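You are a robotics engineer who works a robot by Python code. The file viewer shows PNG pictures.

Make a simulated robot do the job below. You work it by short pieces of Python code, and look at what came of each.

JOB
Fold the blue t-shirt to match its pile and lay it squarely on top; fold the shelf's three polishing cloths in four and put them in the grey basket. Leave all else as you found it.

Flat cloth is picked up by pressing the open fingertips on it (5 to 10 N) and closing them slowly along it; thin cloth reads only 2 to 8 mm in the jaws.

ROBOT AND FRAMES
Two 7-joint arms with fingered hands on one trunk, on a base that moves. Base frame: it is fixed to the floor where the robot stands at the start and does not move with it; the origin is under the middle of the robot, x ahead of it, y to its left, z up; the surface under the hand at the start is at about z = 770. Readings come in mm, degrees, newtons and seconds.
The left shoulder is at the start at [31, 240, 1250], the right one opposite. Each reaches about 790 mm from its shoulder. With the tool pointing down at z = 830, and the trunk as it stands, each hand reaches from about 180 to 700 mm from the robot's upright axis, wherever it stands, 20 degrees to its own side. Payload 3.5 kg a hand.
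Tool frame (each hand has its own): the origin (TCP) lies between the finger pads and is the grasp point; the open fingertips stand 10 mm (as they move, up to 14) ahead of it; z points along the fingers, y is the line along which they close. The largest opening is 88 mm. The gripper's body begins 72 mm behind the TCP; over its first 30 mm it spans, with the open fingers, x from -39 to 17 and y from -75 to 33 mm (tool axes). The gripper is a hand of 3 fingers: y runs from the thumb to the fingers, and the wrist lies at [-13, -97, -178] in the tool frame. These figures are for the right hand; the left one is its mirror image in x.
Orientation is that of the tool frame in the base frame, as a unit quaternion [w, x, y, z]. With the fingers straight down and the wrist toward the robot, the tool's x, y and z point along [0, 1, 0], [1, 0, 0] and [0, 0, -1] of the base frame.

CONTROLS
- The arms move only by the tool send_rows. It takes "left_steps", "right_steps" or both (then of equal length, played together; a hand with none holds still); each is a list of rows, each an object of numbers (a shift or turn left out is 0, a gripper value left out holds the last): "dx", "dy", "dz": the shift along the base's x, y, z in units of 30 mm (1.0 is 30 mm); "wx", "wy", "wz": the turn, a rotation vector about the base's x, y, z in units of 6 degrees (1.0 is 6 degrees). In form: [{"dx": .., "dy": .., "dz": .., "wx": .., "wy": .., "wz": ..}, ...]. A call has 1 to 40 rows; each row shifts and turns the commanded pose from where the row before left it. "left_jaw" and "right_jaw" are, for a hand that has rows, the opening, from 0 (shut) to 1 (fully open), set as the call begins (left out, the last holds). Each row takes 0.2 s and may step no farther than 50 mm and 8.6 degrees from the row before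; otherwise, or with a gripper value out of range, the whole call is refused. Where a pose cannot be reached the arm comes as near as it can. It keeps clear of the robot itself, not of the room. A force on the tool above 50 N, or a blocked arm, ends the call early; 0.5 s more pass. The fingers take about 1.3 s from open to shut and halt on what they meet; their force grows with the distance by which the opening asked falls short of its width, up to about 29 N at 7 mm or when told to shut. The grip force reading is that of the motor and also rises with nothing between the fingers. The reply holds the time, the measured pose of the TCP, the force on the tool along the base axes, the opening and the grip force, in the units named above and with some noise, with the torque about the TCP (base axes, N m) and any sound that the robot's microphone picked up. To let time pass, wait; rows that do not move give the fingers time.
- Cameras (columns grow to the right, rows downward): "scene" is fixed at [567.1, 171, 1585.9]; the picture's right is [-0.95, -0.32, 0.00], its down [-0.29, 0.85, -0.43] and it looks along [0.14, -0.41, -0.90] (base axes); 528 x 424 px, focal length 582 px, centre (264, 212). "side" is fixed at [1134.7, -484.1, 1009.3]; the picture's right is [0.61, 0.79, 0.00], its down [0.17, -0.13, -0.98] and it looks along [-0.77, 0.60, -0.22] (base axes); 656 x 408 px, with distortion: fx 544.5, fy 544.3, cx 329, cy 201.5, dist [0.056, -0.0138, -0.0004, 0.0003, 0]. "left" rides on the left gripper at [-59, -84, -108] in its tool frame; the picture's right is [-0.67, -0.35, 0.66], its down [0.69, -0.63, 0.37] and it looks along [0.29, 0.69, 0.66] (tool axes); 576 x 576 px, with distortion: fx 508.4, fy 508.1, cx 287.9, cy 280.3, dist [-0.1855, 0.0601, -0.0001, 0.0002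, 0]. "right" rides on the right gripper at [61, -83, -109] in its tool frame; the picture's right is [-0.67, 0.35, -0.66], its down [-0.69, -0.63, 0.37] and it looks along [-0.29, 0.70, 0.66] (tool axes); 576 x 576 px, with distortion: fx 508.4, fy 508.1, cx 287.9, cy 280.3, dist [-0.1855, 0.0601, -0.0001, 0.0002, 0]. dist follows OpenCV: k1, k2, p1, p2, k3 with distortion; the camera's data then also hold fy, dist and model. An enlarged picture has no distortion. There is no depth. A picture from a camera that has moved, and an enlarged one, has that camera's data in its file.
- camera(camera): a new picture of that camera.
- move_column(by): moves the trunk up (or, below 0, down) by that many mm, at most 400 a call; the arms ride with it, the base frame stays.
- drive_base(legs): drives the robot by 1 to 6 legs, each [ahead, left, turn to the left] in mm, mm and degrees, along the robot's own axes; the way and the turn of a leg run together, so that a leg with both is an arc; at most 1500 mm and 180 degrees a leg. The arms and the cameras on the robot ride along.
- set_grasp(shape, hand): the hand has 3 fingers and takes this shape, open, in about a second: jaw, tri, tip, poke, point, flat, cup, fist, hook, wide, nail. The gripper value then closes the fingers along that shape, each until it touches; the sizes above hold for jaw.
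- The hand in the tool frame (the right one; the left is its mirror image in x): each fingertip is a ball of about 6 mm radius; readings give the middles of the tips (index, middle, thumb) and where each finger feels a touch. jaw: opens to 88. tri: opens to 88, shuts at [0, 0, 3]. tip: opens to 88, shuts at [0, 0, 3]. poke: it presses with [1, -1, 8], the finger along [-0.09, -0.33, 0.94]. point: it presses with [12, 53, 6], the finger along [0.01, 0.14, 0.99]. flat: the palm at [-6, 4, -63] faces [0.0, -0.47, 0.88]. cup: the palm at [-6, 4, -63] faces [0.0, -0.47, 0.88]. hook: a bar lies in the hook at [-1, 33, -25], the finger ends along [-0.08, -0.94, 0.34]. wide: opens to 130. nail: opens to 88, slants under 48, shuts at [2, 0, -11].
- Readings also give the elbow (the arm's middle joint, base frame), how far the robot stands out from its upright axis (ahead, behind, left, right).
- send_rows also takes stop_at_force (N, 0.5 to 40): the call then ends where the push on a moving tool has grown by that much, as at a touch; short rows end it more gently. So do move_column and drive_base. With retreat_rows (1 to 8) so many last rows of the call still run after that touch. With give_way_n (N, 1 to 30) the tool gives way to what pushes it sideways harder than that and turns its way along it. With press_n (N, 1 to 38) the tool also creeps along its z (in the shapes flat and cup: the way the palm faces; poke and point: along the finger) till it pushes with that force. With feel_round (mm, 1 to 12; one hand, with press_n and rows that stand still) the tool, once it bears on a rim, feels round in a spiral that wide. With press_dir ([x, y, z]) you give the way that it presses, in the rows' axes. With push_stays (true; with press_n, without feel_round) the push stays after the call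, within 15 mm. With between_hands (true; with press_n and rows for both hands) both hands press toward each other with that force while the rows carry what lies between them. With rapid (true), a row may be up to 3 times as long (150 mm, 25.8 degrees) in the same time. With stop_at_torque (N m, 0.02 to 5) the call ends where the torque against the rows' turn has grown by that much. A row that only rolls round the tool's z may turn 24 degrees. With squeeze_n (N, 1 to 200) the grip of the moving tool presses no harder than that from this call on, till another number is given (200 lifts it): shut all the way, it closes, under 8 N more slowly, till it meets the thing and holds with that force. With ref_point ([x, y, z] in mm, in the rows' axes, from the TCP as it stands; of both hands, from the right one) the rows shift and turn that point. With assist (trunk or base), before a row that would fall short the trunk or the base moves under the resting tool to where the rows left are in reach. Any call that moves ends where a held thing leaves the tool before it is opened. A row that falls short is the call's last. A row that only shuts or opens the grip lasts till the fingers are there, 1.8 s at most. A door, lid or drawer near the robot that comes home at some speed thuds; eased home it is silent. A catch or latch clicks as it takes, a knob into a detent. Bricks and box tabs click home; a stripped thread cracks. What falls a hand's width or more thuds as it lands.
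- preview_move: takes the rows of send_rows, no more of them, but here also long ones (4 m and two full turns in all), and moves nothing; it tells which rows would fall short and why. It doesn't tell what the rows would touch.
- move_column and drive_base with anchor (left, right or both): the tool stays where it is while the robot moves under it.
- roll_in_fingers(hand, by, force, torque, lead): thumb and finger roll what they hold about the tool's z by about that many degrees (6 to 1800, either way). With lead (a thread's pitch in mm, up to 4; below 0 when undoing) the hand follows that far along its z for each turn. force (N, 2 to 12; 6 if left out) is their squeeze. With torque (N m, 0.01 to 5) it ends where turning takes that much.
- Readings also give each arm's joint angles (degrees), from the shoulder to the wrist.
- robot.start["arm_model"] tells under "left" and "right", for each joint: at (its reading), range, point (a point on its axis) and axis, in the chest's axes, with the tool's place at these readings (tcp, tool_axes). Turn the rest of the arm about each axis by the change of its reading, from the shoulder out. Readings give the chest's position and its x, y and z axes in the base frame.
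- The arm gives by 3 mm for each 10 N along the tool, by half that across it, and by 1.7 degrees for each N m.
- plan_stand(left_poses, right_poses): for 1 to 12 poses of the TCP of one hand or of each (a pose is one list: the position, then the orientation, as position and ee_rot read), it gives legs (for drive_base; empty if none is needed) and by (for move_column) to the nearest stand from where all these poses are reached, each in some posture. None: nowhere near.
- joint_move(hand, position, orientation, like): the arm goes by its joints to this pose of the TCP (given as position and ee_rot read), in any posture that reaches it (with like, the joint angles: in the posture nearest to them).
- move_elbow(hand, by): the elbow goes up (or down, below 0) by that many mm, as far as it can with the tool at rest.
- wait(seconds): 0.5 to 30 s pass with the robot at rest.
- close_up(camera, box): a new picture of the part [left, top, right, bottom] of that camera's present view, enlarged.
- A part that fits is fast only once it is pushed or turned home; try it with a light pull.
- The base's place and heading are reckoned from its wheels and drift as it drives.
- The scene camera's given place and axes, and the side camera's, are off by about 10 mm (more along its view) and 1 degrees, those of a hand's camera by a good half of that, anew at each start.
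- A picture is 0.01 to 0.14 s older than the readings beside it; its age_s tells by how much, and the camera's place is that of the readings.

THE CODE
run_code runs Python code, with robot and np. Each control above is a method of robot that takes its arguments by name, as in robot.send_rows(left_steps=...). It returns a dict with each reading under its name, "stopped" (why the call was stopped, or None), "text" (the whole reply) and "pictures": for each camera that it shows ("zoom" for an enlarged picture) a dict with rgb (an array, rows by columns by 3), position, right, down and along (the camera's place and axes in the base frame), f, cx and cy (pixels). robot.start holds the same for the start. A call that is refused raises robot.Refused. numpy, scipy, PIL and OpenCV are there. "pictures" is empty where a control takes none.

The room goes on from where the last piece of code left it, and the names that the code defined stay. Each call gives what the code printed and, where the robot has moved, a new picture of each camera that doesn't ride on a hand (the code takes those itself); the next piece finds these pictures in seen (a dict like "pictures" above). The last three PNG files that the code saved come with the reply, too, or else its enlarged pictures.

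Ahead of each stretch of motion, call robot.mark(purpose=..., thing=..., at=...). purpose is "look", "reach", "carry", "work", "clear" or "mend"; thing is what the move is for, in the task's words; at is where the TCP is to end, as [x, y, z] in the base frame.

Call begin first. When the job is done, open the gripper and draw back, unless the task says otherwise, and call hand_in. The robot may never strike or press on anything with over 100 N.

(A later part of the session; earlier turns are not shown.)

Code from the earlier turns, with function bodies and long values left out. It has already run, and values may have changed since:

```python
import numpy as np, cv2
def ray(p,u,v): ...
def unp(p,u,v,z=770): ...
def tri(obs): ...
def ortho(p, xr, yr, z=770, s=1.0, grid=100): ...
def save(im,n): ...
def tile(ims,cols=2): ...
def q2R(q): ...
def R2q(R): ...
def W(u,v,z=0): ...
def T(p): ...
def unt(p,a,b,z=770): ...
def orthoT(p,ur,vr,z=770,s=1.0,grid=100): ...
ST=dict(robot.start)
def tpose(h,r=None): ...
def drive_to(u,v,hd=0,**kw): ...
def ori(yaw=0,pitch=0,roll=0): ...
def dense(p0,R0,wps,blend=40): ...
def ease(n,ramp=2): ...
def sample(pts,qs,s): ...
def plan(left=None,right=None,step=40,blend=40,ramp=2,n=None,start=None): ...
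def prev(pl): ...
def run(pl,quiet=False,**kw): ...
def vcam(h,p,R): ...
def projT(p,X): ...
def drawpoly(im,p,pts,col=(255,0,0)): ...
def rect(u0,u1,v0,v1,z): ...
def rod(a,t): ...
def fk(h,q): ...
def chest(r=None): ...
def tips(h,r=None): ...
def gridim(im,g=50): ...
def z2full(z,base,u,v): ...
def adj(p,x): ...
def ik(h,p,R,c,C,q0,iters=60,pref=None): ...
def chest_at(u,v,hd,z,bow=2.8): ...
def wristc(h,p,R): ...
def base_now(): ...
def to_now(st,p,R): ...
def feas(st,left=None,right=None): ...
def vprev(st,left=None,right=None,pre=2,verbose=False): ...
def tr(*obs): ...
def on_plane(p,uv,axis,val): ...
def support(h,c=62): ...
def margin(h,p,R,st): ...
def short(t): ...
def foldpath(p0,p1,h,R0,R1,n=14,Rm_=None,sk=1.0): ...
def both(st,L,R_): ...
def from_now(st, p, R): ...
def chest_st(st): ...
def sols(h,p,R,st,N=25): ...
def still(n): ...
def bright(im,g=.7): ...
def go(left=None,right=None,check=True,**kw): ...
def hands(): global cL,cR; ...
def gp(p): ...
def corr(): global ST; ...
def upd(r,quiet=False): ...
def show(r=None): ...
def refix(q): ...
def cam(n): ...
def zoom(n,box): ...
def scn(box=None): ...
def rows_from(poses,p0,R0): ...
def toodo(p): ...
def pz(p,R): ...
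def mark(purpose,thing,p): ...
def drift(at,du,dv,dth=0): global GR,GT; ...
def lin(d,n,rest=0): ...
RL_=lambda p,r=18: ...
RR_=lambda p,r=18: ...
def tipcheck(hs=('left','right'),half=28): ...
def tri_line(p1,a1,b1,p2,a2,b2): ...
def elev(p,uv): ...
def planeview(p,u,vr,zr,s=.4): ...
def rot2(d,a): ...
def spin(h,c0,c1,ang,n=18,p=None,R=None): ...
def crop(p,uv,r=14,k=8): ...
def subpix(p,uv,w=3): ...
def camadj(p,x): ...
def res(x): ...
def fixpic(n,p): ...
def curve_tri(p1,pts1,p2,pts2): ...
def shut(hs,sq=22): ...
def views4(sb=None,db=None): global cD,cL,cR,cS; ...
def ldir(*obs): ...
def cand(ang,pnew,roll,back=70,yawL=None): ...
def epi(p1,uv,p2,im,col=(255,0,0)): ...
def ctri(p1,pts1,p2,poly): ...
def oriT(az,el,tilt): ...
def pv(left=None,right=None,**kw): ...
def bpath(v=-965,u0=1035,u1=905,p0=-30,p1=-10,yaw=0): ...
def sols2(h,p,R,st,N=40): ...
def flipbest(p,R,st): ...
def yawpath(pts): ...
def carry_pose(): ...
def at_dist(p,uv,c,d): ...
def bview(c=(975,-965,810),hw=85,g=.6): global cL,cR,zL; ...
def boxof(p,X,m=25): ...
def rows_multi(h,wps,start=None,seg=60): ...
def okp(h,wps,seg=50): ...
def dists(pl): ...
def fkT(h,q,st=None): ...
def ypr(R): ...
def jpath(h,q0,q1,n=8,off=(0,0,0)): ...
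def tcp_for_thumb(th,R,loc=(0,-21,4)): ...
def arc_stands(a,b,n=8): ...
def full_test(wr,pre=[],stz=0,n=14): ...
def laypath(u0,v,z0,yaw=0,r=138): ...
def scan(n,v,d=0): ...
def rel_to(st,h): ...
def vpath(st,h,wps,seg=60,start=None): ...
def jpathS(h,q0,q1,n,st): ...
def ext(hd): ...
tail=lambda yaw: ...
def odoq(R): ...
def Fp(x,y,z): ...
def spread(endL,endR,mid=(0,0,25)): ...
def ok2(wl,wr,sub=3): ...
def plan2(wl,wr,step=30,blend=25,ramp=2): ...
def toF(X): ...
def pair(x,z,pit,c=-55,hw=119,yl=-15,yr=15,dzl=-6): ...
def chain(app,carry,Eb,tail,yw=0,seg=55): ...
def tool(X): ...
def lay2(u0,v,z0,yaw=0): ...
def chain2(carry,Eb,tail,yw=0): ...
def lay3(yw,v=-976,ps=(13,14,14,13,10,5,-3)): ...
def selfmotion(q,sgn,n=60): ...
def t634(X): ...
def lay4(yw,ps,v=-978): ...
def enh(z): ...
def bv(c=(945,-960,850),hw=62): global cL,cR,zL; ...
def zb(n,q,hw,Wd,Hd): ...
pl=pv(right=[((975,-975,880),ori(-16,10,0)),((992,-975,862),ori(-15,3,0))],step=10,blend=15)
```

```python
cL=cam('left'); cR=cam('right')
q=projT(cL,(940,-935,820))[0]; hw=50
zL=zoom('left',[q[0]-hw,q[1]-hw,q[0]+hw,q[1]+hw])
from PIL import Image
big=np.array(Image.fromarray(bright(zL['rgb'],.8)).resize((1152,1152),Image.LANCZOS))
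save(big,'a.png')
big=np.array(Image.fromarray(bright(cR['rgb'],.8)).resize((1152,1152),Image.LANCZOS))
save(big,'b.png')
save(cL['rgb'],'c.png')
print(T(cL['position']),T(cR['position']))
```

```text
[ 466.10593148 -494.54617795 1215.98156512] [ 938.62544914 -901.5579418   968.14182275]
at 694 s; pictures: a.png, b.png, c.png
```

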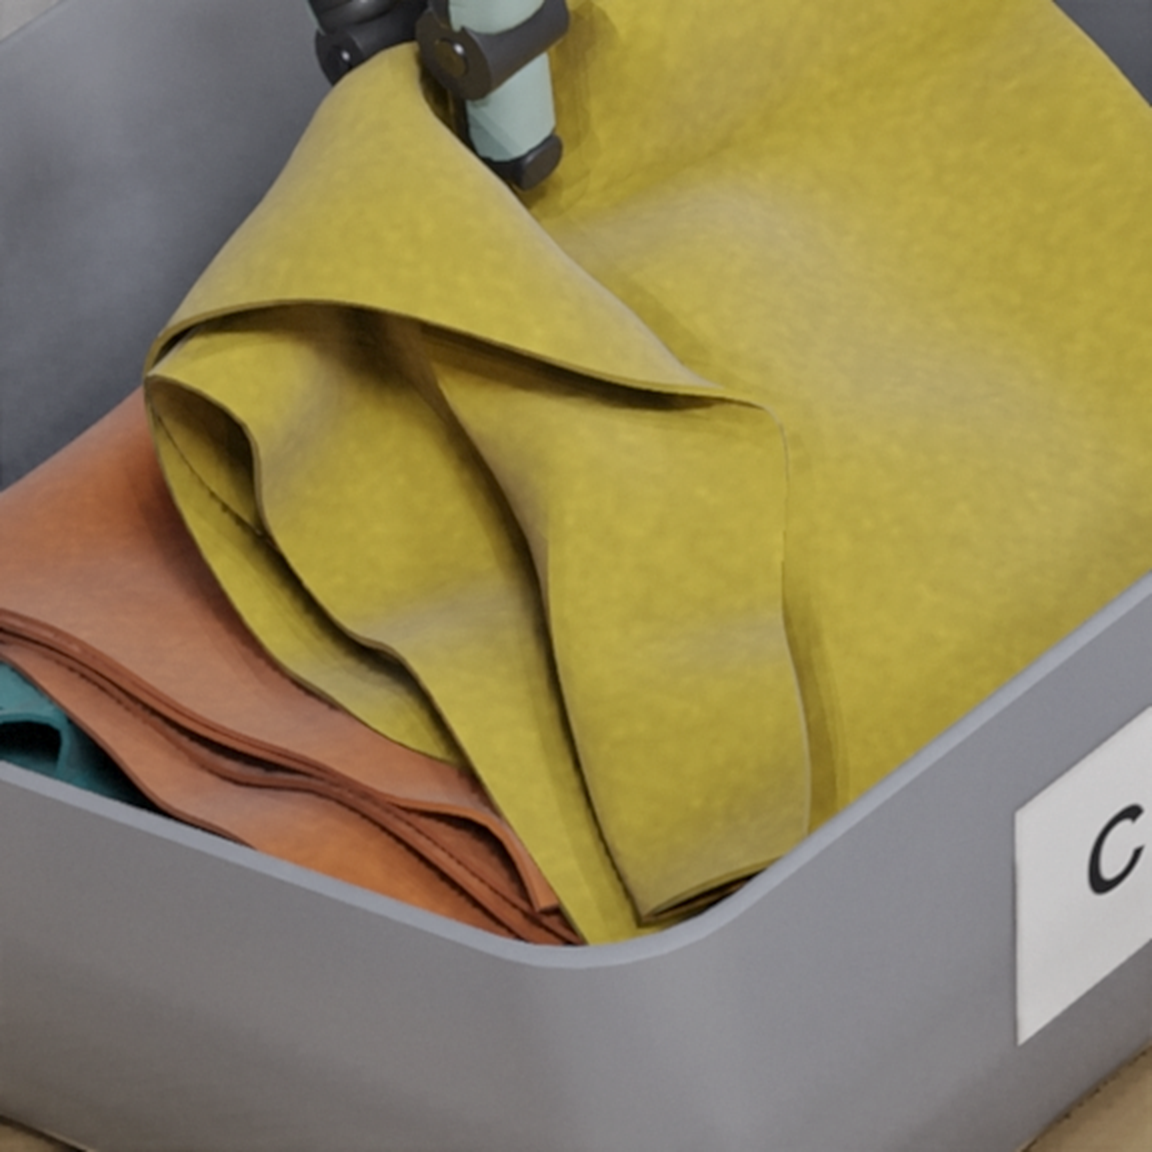

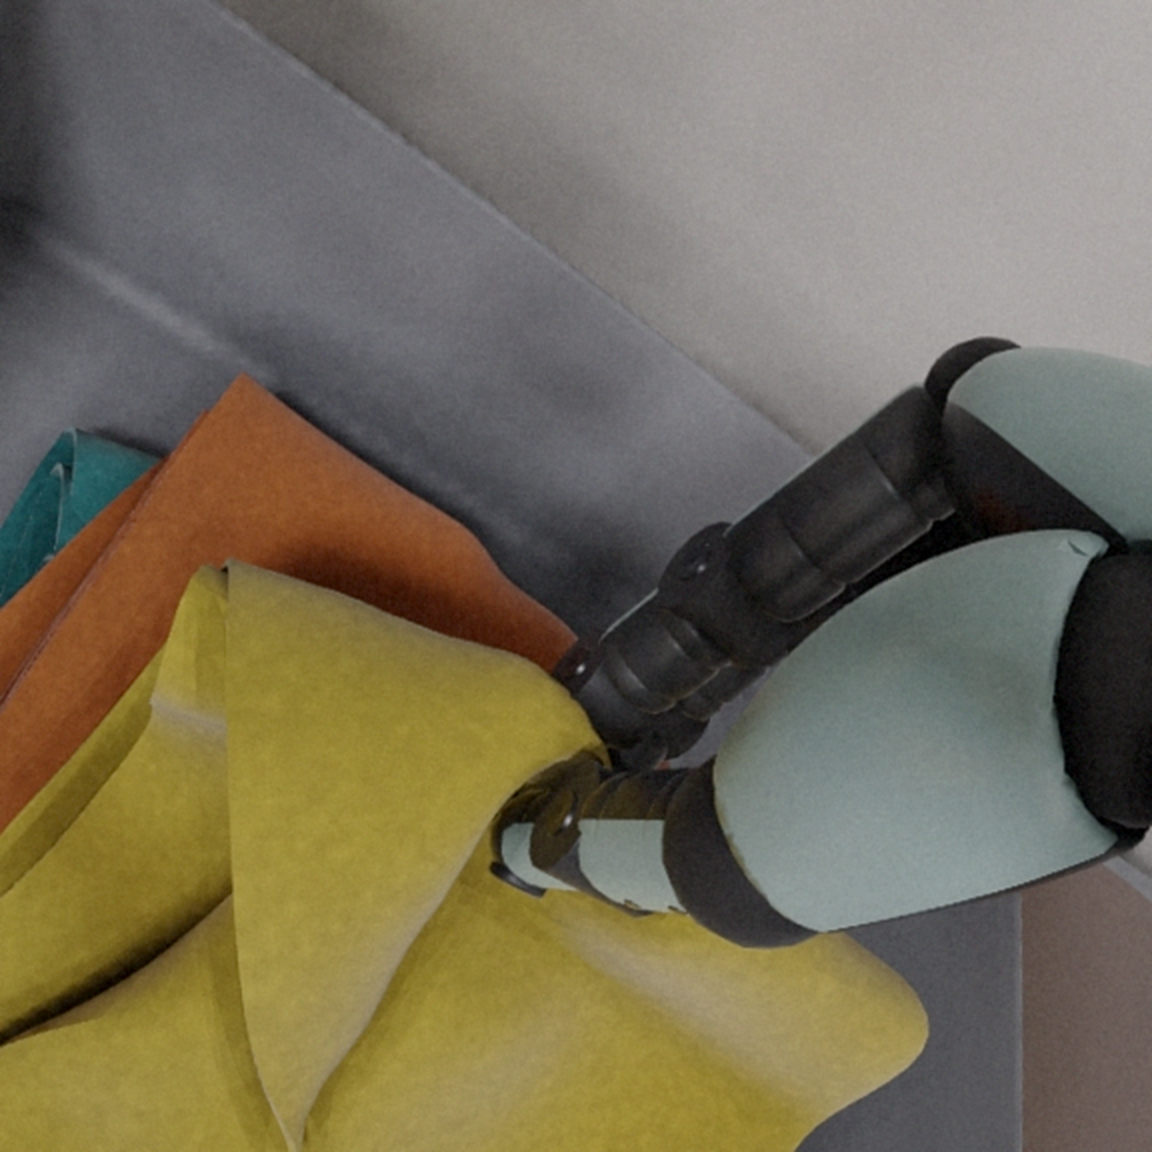

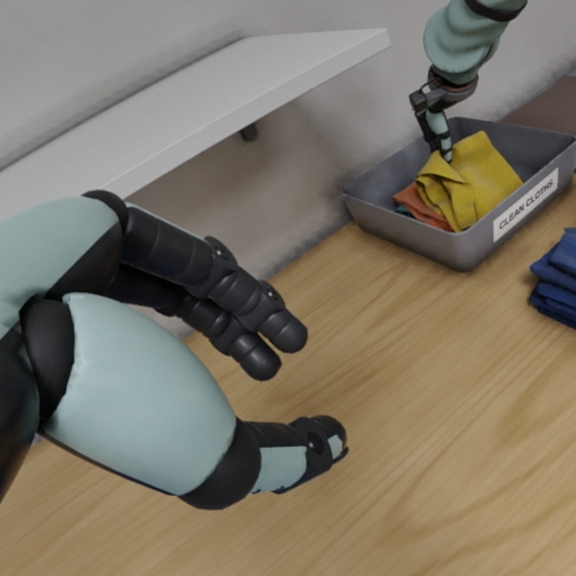

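```python
print('ridge end',tr((zL,77,180),(cR,116,281)))
print('bend',tr((zL,383,204),(cR,148,574)))
print('fold start',tr((zL,222,195),(cR,115,452)))
ctri(zL,[(250,245),(265,270),(272,295)],cR,[(115,452),(70,480),(0,522)])
ctri(zL,[(127,225),(133,262),(175,315),(200,330)],cR,[(98,286),(82,330),(76,355),(55,390),(0,447)])
for n,uv in dict(B=(403,425),hemfold=(322,460),botedge=(295,470),botD=(228,382),orange=(272,455)).items():
    print(n,[on_plane(zL,uv,2,z).round(0).tolist() for z in (790,800,810)])
print('right ridge end',ctri(cL,[(483,131)],cR,[(410,467),(455,490),(465,515),(455,540),(400,575)]))
```

```text
ridge end (array([1002. , -926. ,  847.1]), array([1.3, 1.3]))
bend (array([ 937.5, -969.9,  828.3]), array([1.8, 1.8]))
fold start (array([ 963.7, -943.1,  841.7]), array([0.4, 0.4]))
(250, 245) [ 967.4 -951.4  819.8] 0.8 [115. 452.]
(265, 270) [ 969.2 -955.8  808.3] 1.5 [115. 452.]
(272, 295) [ 971.5 -959.1  797.5] 1.2 [115. 452.]
(127, 225) [ 983.  -925.6  837.6] 0.0 [ 75. 356.]
(133, 262) [ 986.6 -928.1  823.3] 0.0 [ 73. 360.]
(175, 315) [ 972.1 -926.4  811. ] 0.0 [ 36. 409.]
(200, 330) [ 957.9 -921.3  813.3] 0.2 [  0. 447.]
B [[906.0, -936.0, 790.0], [895.0, -925.0, 800.0], [885.0, -915.0, 810.0]]
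hemfold [[913.0, -914.0, 790.0], [903.0, -904.0, 800.0], [892.0, -895.0, 810.0]]
botedge [[916.0, -908.0, 790.0], [906.0, -898.0, 800.0], [895.0, -888.0, 810.0]]
botD [[961.0, -930.0, 790.0], [949.0, -920.0, 800.0], [937.0, -910.0, 810.0]]
orange [[926.0, -910.0, 790.0], [915.0, -900.0, 800.0], [905.0, -890.0, 810.0]]
(483, 131) [  977.2 -1056.7   866.1] 0.2 [465. 515.]
right ridge end [[  977.2 -1056.7   866.1]]
at 694 s; pictures: none, as the robot has not moved
```

```python
print([on_plane(cL,(522,181),2,z).round(0).tolist() for z in (790,800,810)])
pl=pv(right=[((1005,-974,849),ori(-16,-2,0)),((1016,-973,838),ori(-17,-7,0))],step=8,blend=10)
if pl: run(pl,stop_at_force=8)
def lv(c=(955,-960,820),hw=62):
    global cL,cR,zL
    cL=cam('left'); cR=cam('right'); q=np.clip(projT(cL,c)[0],hw,576-hw); zL=zoom('left',[q[0]-hw,q[1]-hw,q[0]+hw,q[1]+hw])
    save(np.array(Image.fromarray(bright(zL['rgb'],.8)).resize((1152,1152),Image.LANCZOS)),'a.png')
    save(np.array(Image.fromarray(bright(cR['rgb'],.8)).resize((1152,1152),Image.LANCZOS)),'b.png')
lv()
```

```text
[[917.0, -1061.0, 790.0], [906.0, -1048.0, 800.0], [896.0, -1034.0, 810.0]]
10 rows: every row is in reach
t 696.1 stopped: None
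  left p [ 568.2 -518.5 1109.6] ypr [-14.7 -11.8 -27.7] F [-0.5 -2.  -0.5] w 23.1 gf 0.0 elb [ 196. -444. 1155.] q [102, -4, -39, 44, 125, -83, 12]
  right p [1016.9 -972.6  838.2] ypr [-16.8  -6.8  -0.1] F [ 0.9  1.4 -1.9] w 0.0 gf 18.1 elb [ 677. -904. 1185.] q [59, 101, -134, 57, 116, -5, 64]
  base [ 144. -794.] 66.6 chest [ 151. -779. 1143.] trav [-220.0, 234.0]
  >> stops so far: 1
at 696 s; pictures: scene, side, a.png, b.png
```

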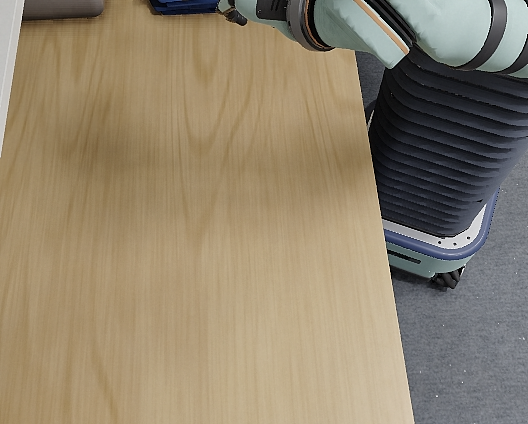

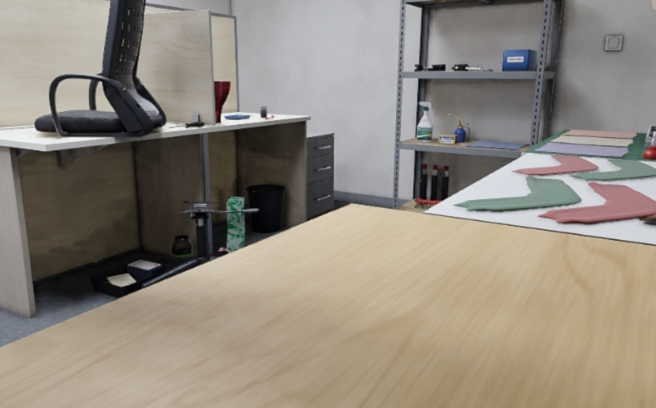

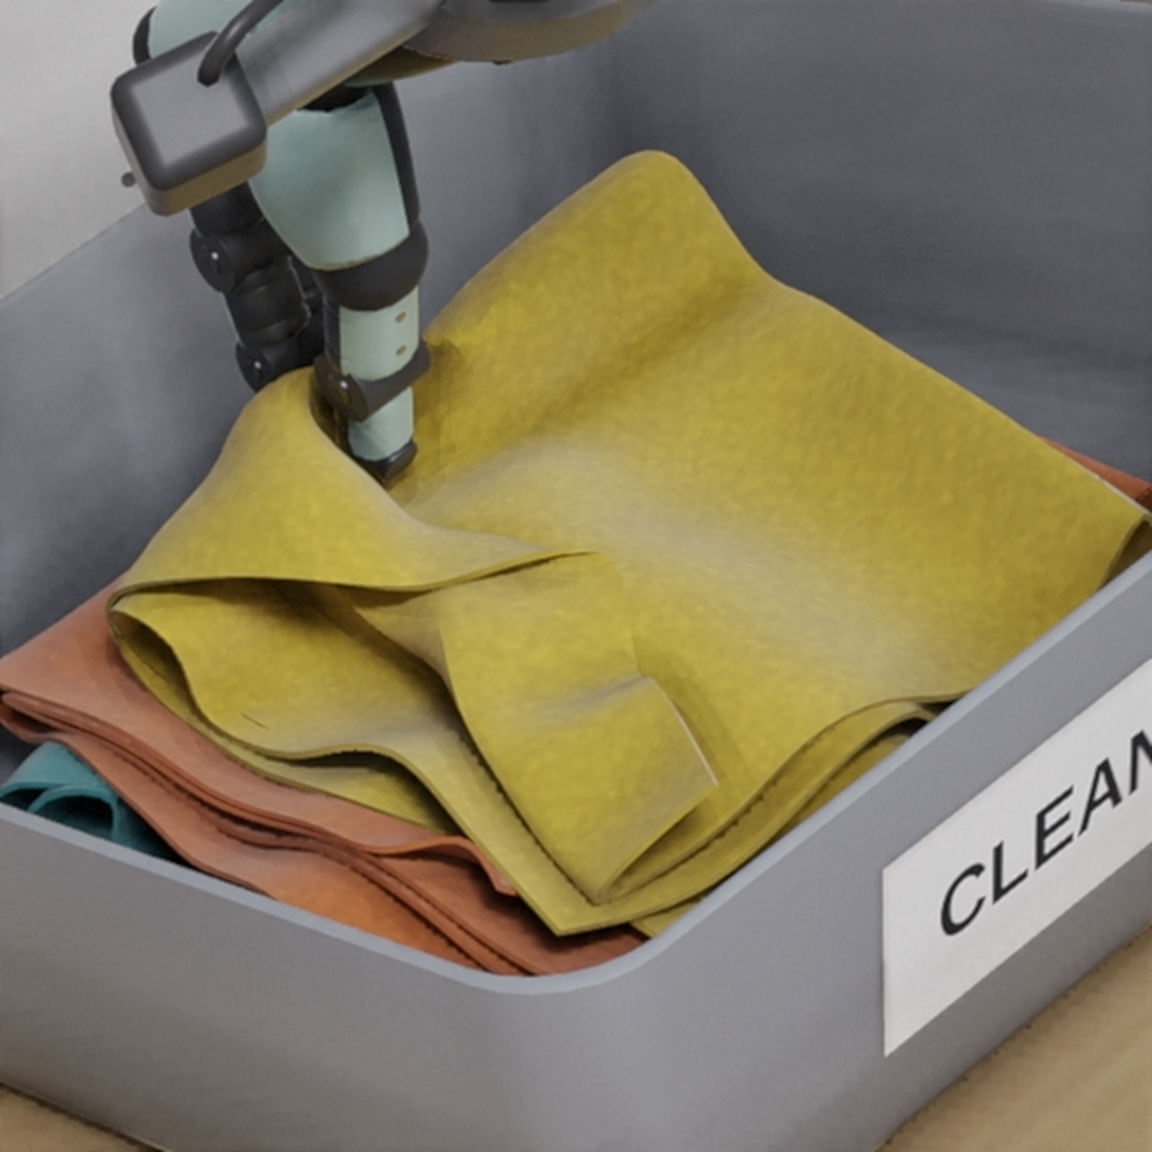

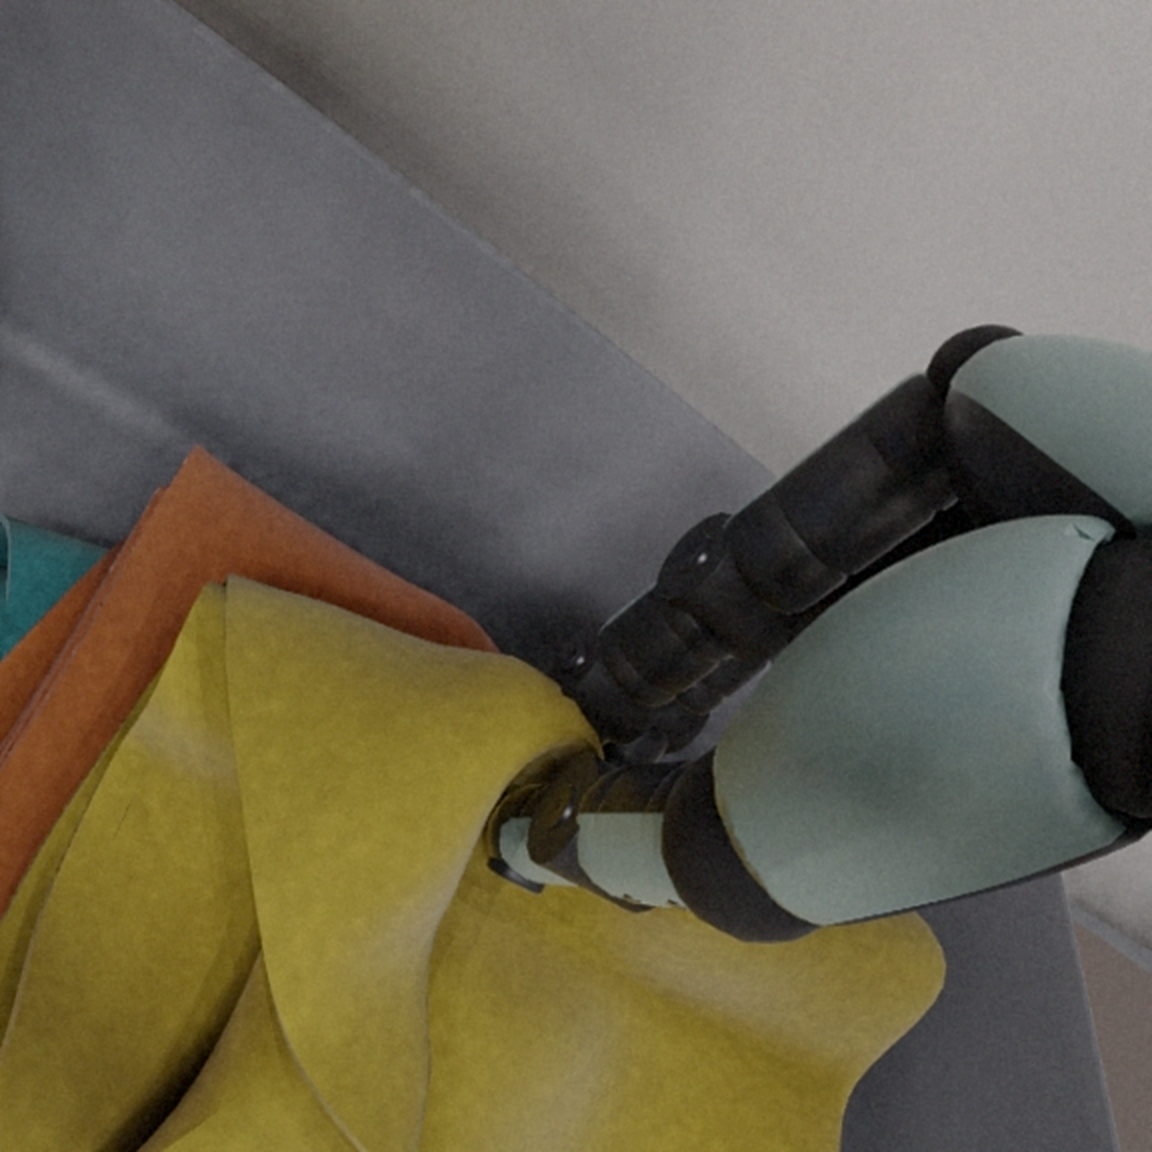

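```python
print('ridge end',tr((zL,56,299),(cR,115,289)))
ctri(zL,[(327,76)],cR,[(440,455),(462,463),(472,485),(465,510),(440,530)])
ctri(zL,[(150,290),(210,293)],cR,[(115,289),(120,400),(132,480),(150,535),(180,575)])
for n,uv in dict(bend=(300,277),B=(358,392),hemfold=(300,451),D=(278,467),hump=(440,350),rightc=(572,255),orange=(252,445)).items():
    print(n,[on_plane(zL,uv,2,z).round(0).tolist() for z in (790,800,810,820)])
wO=[((1008,-976,875),ori(-14,-4,0)),((965,-978,915),ori(-12,4,0)),((935,-985,915),ori(-10,4,0))]
print(okp('right',wO))
```

```text
ridge end (array([1027.3, -925. ,  823.2]), array([1.1, 1.1]))
(327, 76) [ 1006.6 -1048.6   849.6] 0.4 [471. 483.]
(150, 290) [ 988.5 -935.8  830.1] 0.0 [127. 444.]
(210, 293) [ 973.2 -947.8  825.7] 0.0 [149. 533.]
bend [[996.0, -1011.0, 790.0], [984.0, -999.0, 800.0], [971.0, -987.0, 810.0], [959.0, -975.0, 820.0]]
B [[927.0, -962.0, 790.0], [917.0, -951.0, 800.0], [906.0, -940.0, 810.0], [895.0, -929.0, 820.0]]
hemfold [[921.0, -927.0, 790.0], [911.0, -917.0, 800.0], [900.0, -906.0, 810.0], [889.0, -896.0, 820.0]]
D [[921.0, -916.0, 790.0], [911.0, -907.0, 800.0], [900.0, -897.0, 810.0], [889.0, -887.0, 820.0]]
hump [[920.0, -993.0, 790.0], [909.0, -982.0, 800.0], [899.0, -970.0, 810.0], [888.0, -958.0, 820.0]]
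rightc [[919.0, -1059.0, 790.0], [908.0, -1046.0, 800.0], [897.0, -1032.0, 810.0], [887.0, -1019.0, 820.0]]
orange [[938.0, -922.0, 790.0], [927.0, -912.0, 800.0], [916.0, -902.0, 810.0], [904.0, -892.0, 820.0]]
(True, 'every row is in reach')
at 696 s; pictures: scene, side
```

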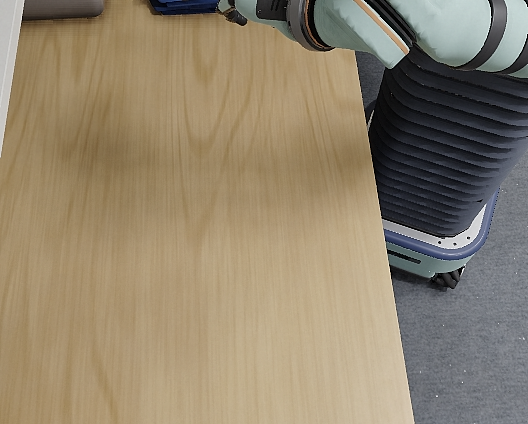

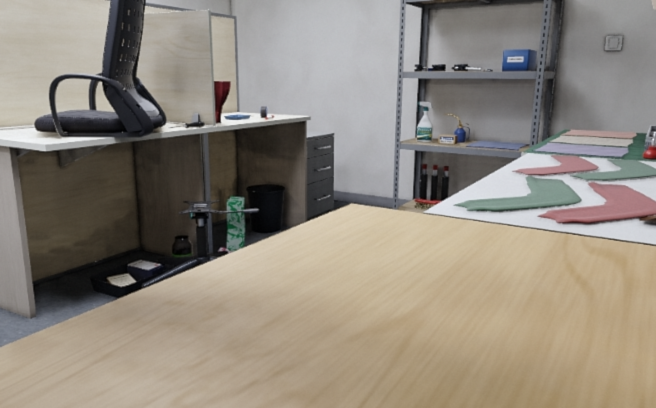

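```python
mark('clear','yellow polishing cloth',(935,-985,915))
upd(robot.send_rows(right_steps=still(1),right_jaw=.32))
print(np.array(ST['right_fingertips']).round(0))
lv()
```

```text
t 697.2 stopped: None
  left p [ 568.2 -518.6 1109.5] ypr [-14.7 -11.8 -27.7] F [-0.1 -2.2 -0.2] w 23.1 gf 0.1 elb [ 196. -444. 1155.] q [102, -4, -39, 44, 125, -83, 12]
  right p [1017.1 -972.6  838.2] ypr [-16.8  -6.8  -0.1] F [ 1.5  2.  -1.6] w 29.3 gf 0.1 elb [ 677. -904. 1185.] q [59, 101, -134, 57, 116, -5, 64]
  base [ 144. -794.] 66.6 chest [ 151. -779. 1143.] trav [-220.0, 234.0]
  >> stops so far: 1
[[  5.  20.   3.]
 [-10.  20.   2.]
 [  0. -21.   2.]]
at 697 s; pictures: scene, side, a.png, b.png
```

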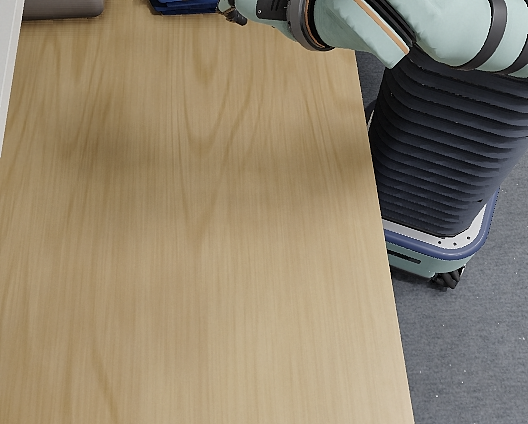

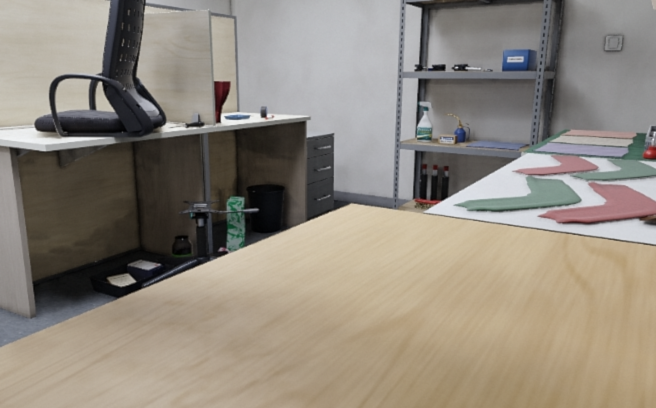

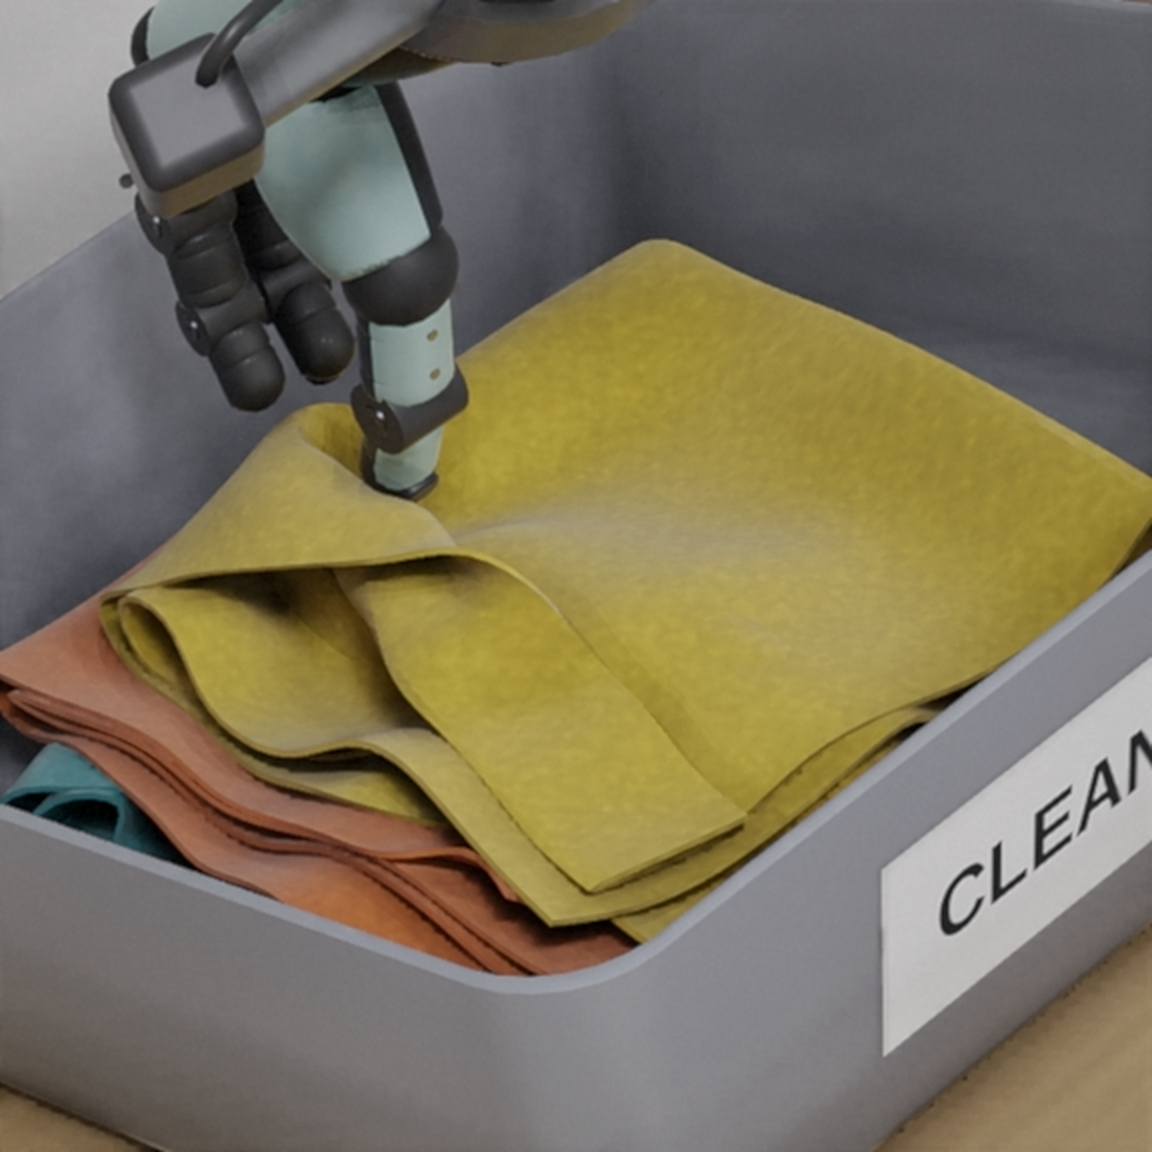

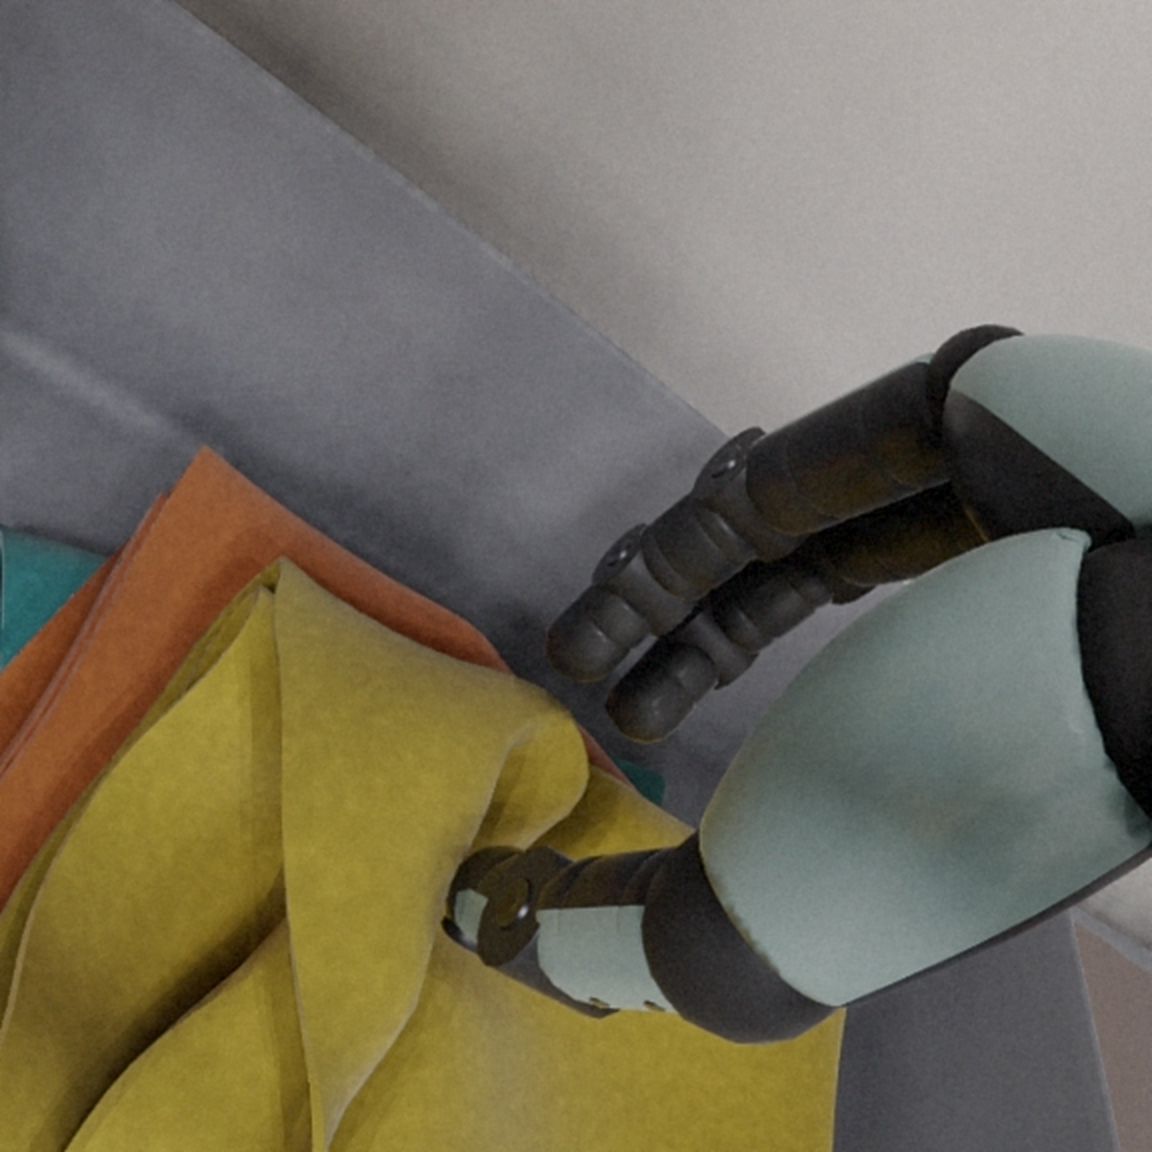

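```python
wO=[((1010,-974,868),ori(-16,-5,0)),((965,-978,890),ori(-12,4,0)),((922,-980,885),ori(-10,10,0))]
print(okp('right',wO))
pl=pv(right=wO,step=18,blend=20)
if pl: run(pl)
lv()
```

```text
(True, 'every row is in reach')
10 rows: every row is in reach
t 699.7 stopped: None
  left p [ 568.2 -518.7 1109.5] ypr [-14.7 -11.8 -27.7] F [ 1.6 -1.8  0. ] w 23.1 gf 0.0 elb [ 196. -445. 1155.] q [101, -4, -39, 44, 125, -83, 11]
  right p [ 921.1 -980.   884.8] ypr [-9.9  9.9  0. ] F [0.7 0.7 0.8] w 28.8 gf 0.1 elb [ 626. -972. 1258.] q [59, 123, -119, 77, 139, -24, 30]
  base [ 144. -794.] 66.6 chest [ 151. -780. 1144.] trav [-220.0, 234.0]
  >> stops so far: 1
at 700 s; pictures: scene, side, a.png, b.png
```

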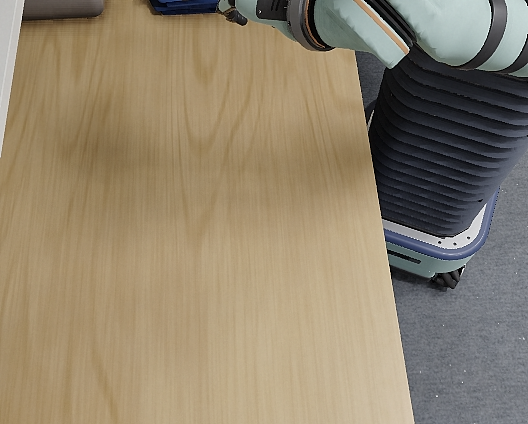

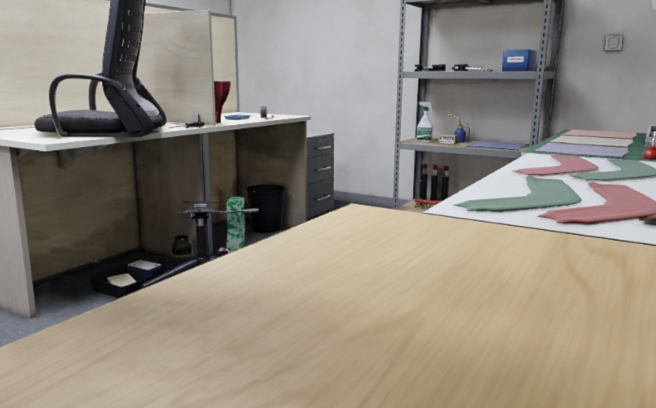

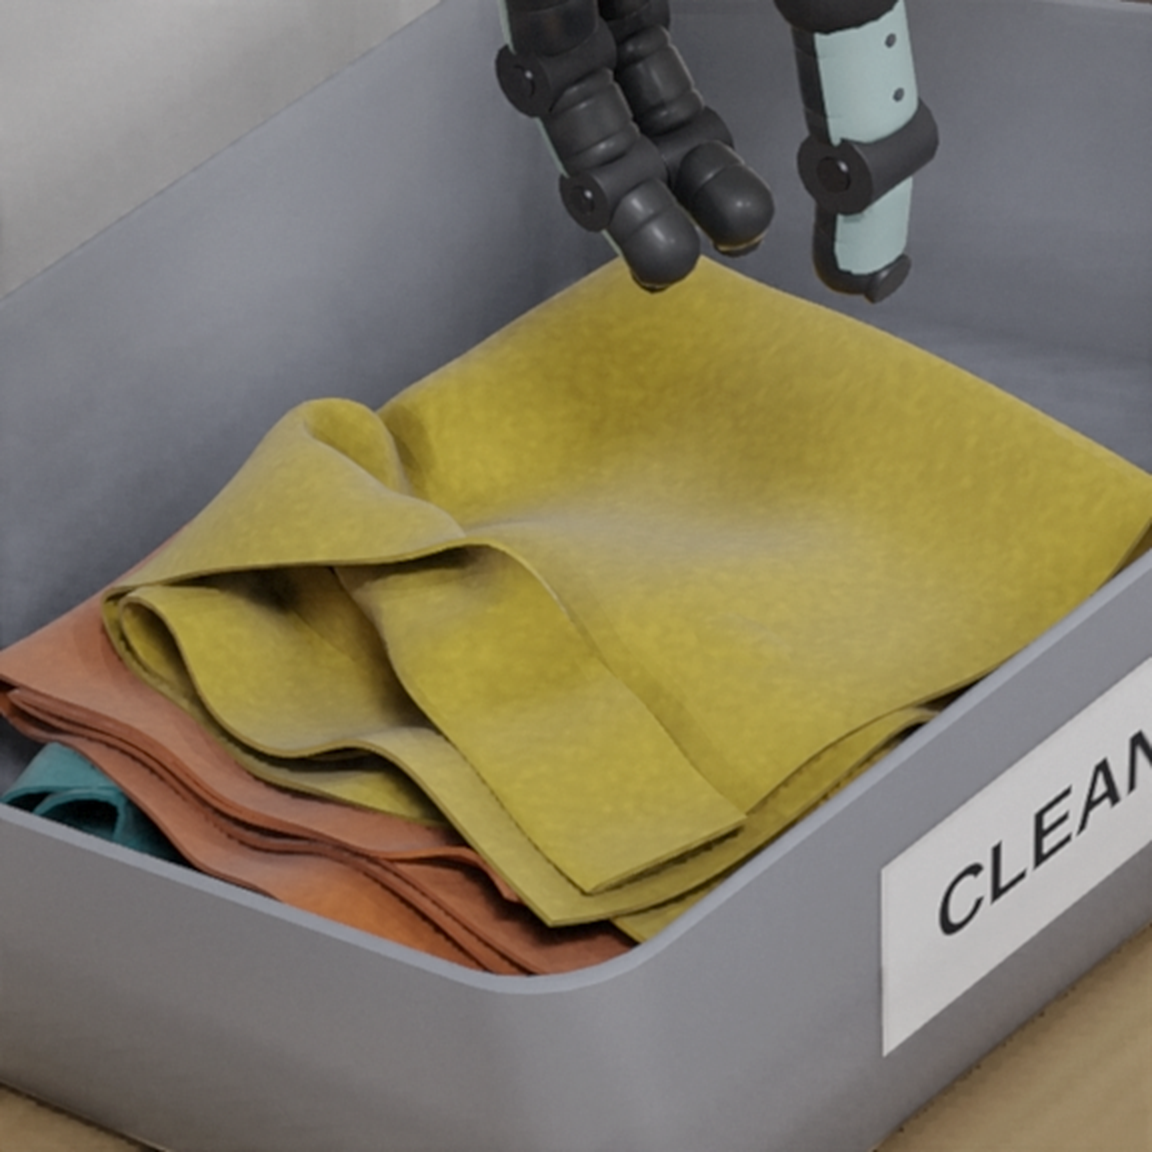

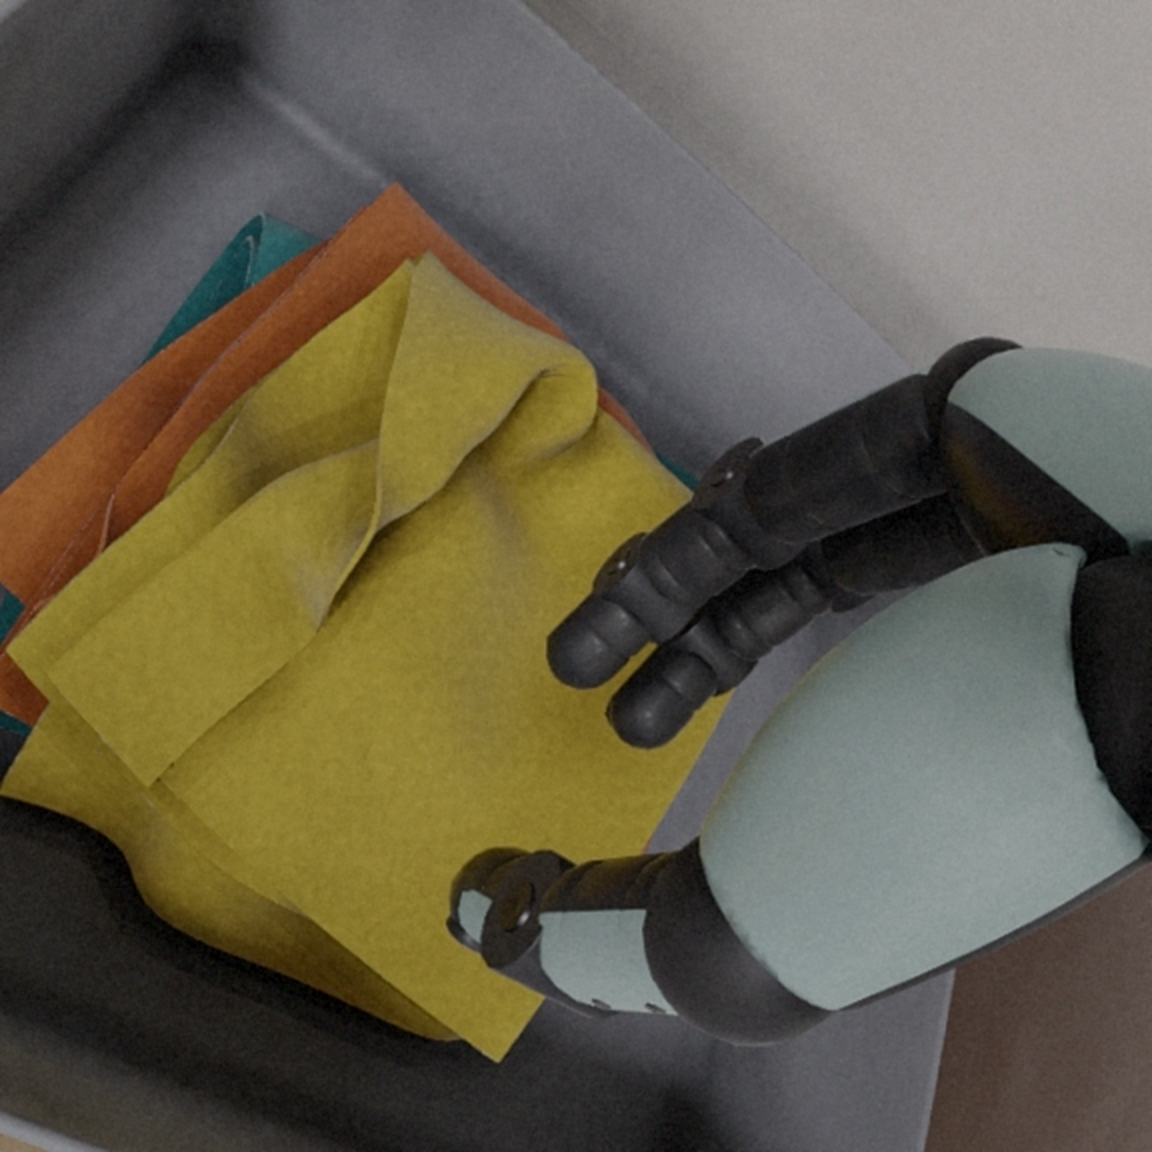

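```python
P={'B':((745,818),(148,788)),'hemfold':((592,893),(48,668)),'D':((553,925),(5,652)),'edge mid':((610,668),(318,628)),'bend':((500,545),(375,520)),'ridgeL':((105,595),(428,255)),'foldpt':((390,660),(275,478)),'bump':((335,402),(585,372)),'orangeC':((0,655),(397,183)),'inner wave':((380,745),(168,490)),'A':((612,918),(45,712))}
for n,(a,b) in P.items():
    print(n,tr((zL,a[0]/2,a[1]/2),(cR,b[0]/2,b[1]/2)))
ctri(zL,[(340,385),(320,360),(285,310),(265,284),(235,271),(200,279),(150,283)],cR,np.array([(148,788),(230,715),(318,628),(345,575),(375,525),(378,450),(395,350),(415,265)])/2)
ctri(zL,[(275,427),(250,400),(225,370),(200,340),(190,315)],cR,np.array([(48,668),(120,600),(200,540),(275,478),(378,440)])/2)
ctri(zL,[(400,385),(440,360),(480,342)],cR,np.array([(160,780),(230,850),(310,915),(400,985),(500,1060)])/2)
```

```text
B (array([ 906.5, -945.7,  799.4]), array([0.3, 0.3]))
hemfold (array([ 915.8, -919. ,  798.4]), array([1.1, 1.1]))
D (array([ 915. , -910.3,  797.9]), array([0.2, 0.2]))
edge mid (array([ 946.9, -958.8,  809.5]), array([2.3, 2.3]))
bend (array([ 960.7, -952.3,  834.5]), array([2.4, 2.4]))
ridgeL (array([1039.9, -934.9,  814.5]), array([0.1, 0.1]))
foldpt (array([ 965.2, -932.6,  821.8]), array([0.6, 0.6]))
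bump (array([1019.2, -975.4,  837.6]), array([2.1, 2.1]))
orangeC (array([1056.6, -919.9,  807. ]), array([1.6, 1.6]))
inner wave (array([ 953.1, -917.2,  817.3]), array([1.2, 1.2]))
A (array([ 911.3, -921.4,  793.5]), array([1.4, 1.4]))
(340, 385) [ 924.3 -951.5  800. ] 0.0 [110. 362.]
(320, 360) [ 933.3 -953.4  806.2] 0.0 [130. 343.]
(285, 310) [ 946.5 -954.4  821.8] 0.0 [162. 308.]
(265, 284) [ 950.6 -951.6  832.6] 0.0 [172. 289.]
(235, 271) [ 962.7 -950.9  835.1] 0.1 [188. 259.]
(200, 279) [ 975.  -946.7  831.4] 0.1 [189. 232.]
(150, 283) [ 993.6 -941.1  828.5] 0.0 [195. 192.]
(275, 427) [ 923.1 -919.9  803.3] 0.0 [ 39. 320.]
(250, 400) [ 936.1 -923.4  807.8] 0.0 [ 68. 294.]
(225, 370) [ 950.8 -928.6  812.2] 0.0 [103. 268.]
(200, 340) [ 965.  -932.9  817.8] 0.0 [134. 242.]
(190, 315) [ 974.9 -939.4  821.3] 0.0 [163. 230.]
(400, 385) [ 905.4 -958.1  801.5] 0.1 [103. 413.]
(440, 360) [ 901.7 -973.1  803.3] 0.0 [133. 440.]
(480, 342) [ 899.  -988.6  801.6] 0.1 [162. 463.]
at 700 s; pictures: none, as the robot has not moved
```

```python
import cv2
q=projT(cR,(945,-950,810))[0]; hw=110
zR=zoom('right',[max(0,q[0]-hw),q[1]-hw,max(0,q[0]-hw)+2*hw,q[1]+hw])
zRs=[zR]+[zoom('right',[max(0,q[0]-hw),q[1]-hw,max(0,q[0]-hw)+2*hw,q[1]+hw]) for _ in range(3)]
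q2=projT(cL,(945,-950,810))[0]; hw2=48
zLs=[zoom('left',[q2[0]-hw2,q2[1]-hw2,q2[0]+hw2,q2[1]+hw2]) for _ in range(4)]
gR=np.mean([z['rgb'].astype(np.float32).mean(2) for z in zRs],0); gL=np.mean([z['rgb'].astype(np.float32).mean(2) for z in zLs],0)
def samp(p,g,X):
    uv=projT(p,X.reshape(-1,3)).astype(np.float32).reshape(*X.shape[:2],2)
    return cv2.remap(g,uv[...,0],uv[...,1],cv2.INTER_LINEAR)
def hp(a): return cv2.GaussianBlur(a,(0,0),1.0)-cv2.GaussianBlur(a,(0,0),4)
def height(u,v,su=.3,sv=0,hs=8,zr=(790,840)):
    g=np.arange(-hs-3,hs+3.01,.4); U,V=np.meshgrid(g,g,indexing='ij'); best=[]
    for z in np.arange(*zr,.5):
        X=np.stack([u+U,v+V,z+su*U+sv*V],-1)
        a=hp(samp(zRs[0],gR,X)); b=hp(samp(zLs[0],gL,X))
        m=cv2.matchTemplate(b[3:-3,3:-3],a[8:-8,8:-8],cv2.TM_CCOEFF_NORMED); best.append((m.max(),z))
    best.sort(reverse=True); sec=[b for b in best if abs(b[1]-best[0][1])>3][0]
    return round(best[0][1],1),round(float(best[0][0]),2),round(float(sec[0]),2)
for v in (-937,-968,-985):
    print(v,[(u,)+max([height(u,v,su) for su in (0,.15,.3,.45)],key=lambda r:r[1]) for u in (918,932,946,960,975)])
save(tile([bright(zR['rgb'],.8),bright(zLs[0]['rgb'],.8)]),'h.png')
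```

```text
-937 [(918, np.float64(803.5), 0.81, 0.76), (932, np.float64(804.0), 0.85, 0.83), (946, np.float64(808.5), 0.86, 0.83), (960, np.float64(816.5), 0.94, 0.93), (975, np.float64(814.5), 0.92, 0.9)]
-968 [(918, np.float64(808.0), 0.67, 0.33), (932, np.float64(813.5), 0.67, 0.6), (946, np.float64(817.5), 0.57, 0.47), (960, np.float64(826.5), 0.45, 0.3), (975, np.float64(829.5), 0.42, 0.36)]
-985 [(918, np.float64(818.5), 0.3, 0.29), (932, np.float64(812.0), 0.77, 0.41), (946, np.float64(814.0), 0.65, 0.48), (960, np.float64(807.5), 0.24, 0.21), (975, np.float64(817.5), 0.33, 0.24)]
at 700 s; pictures: h.png
```

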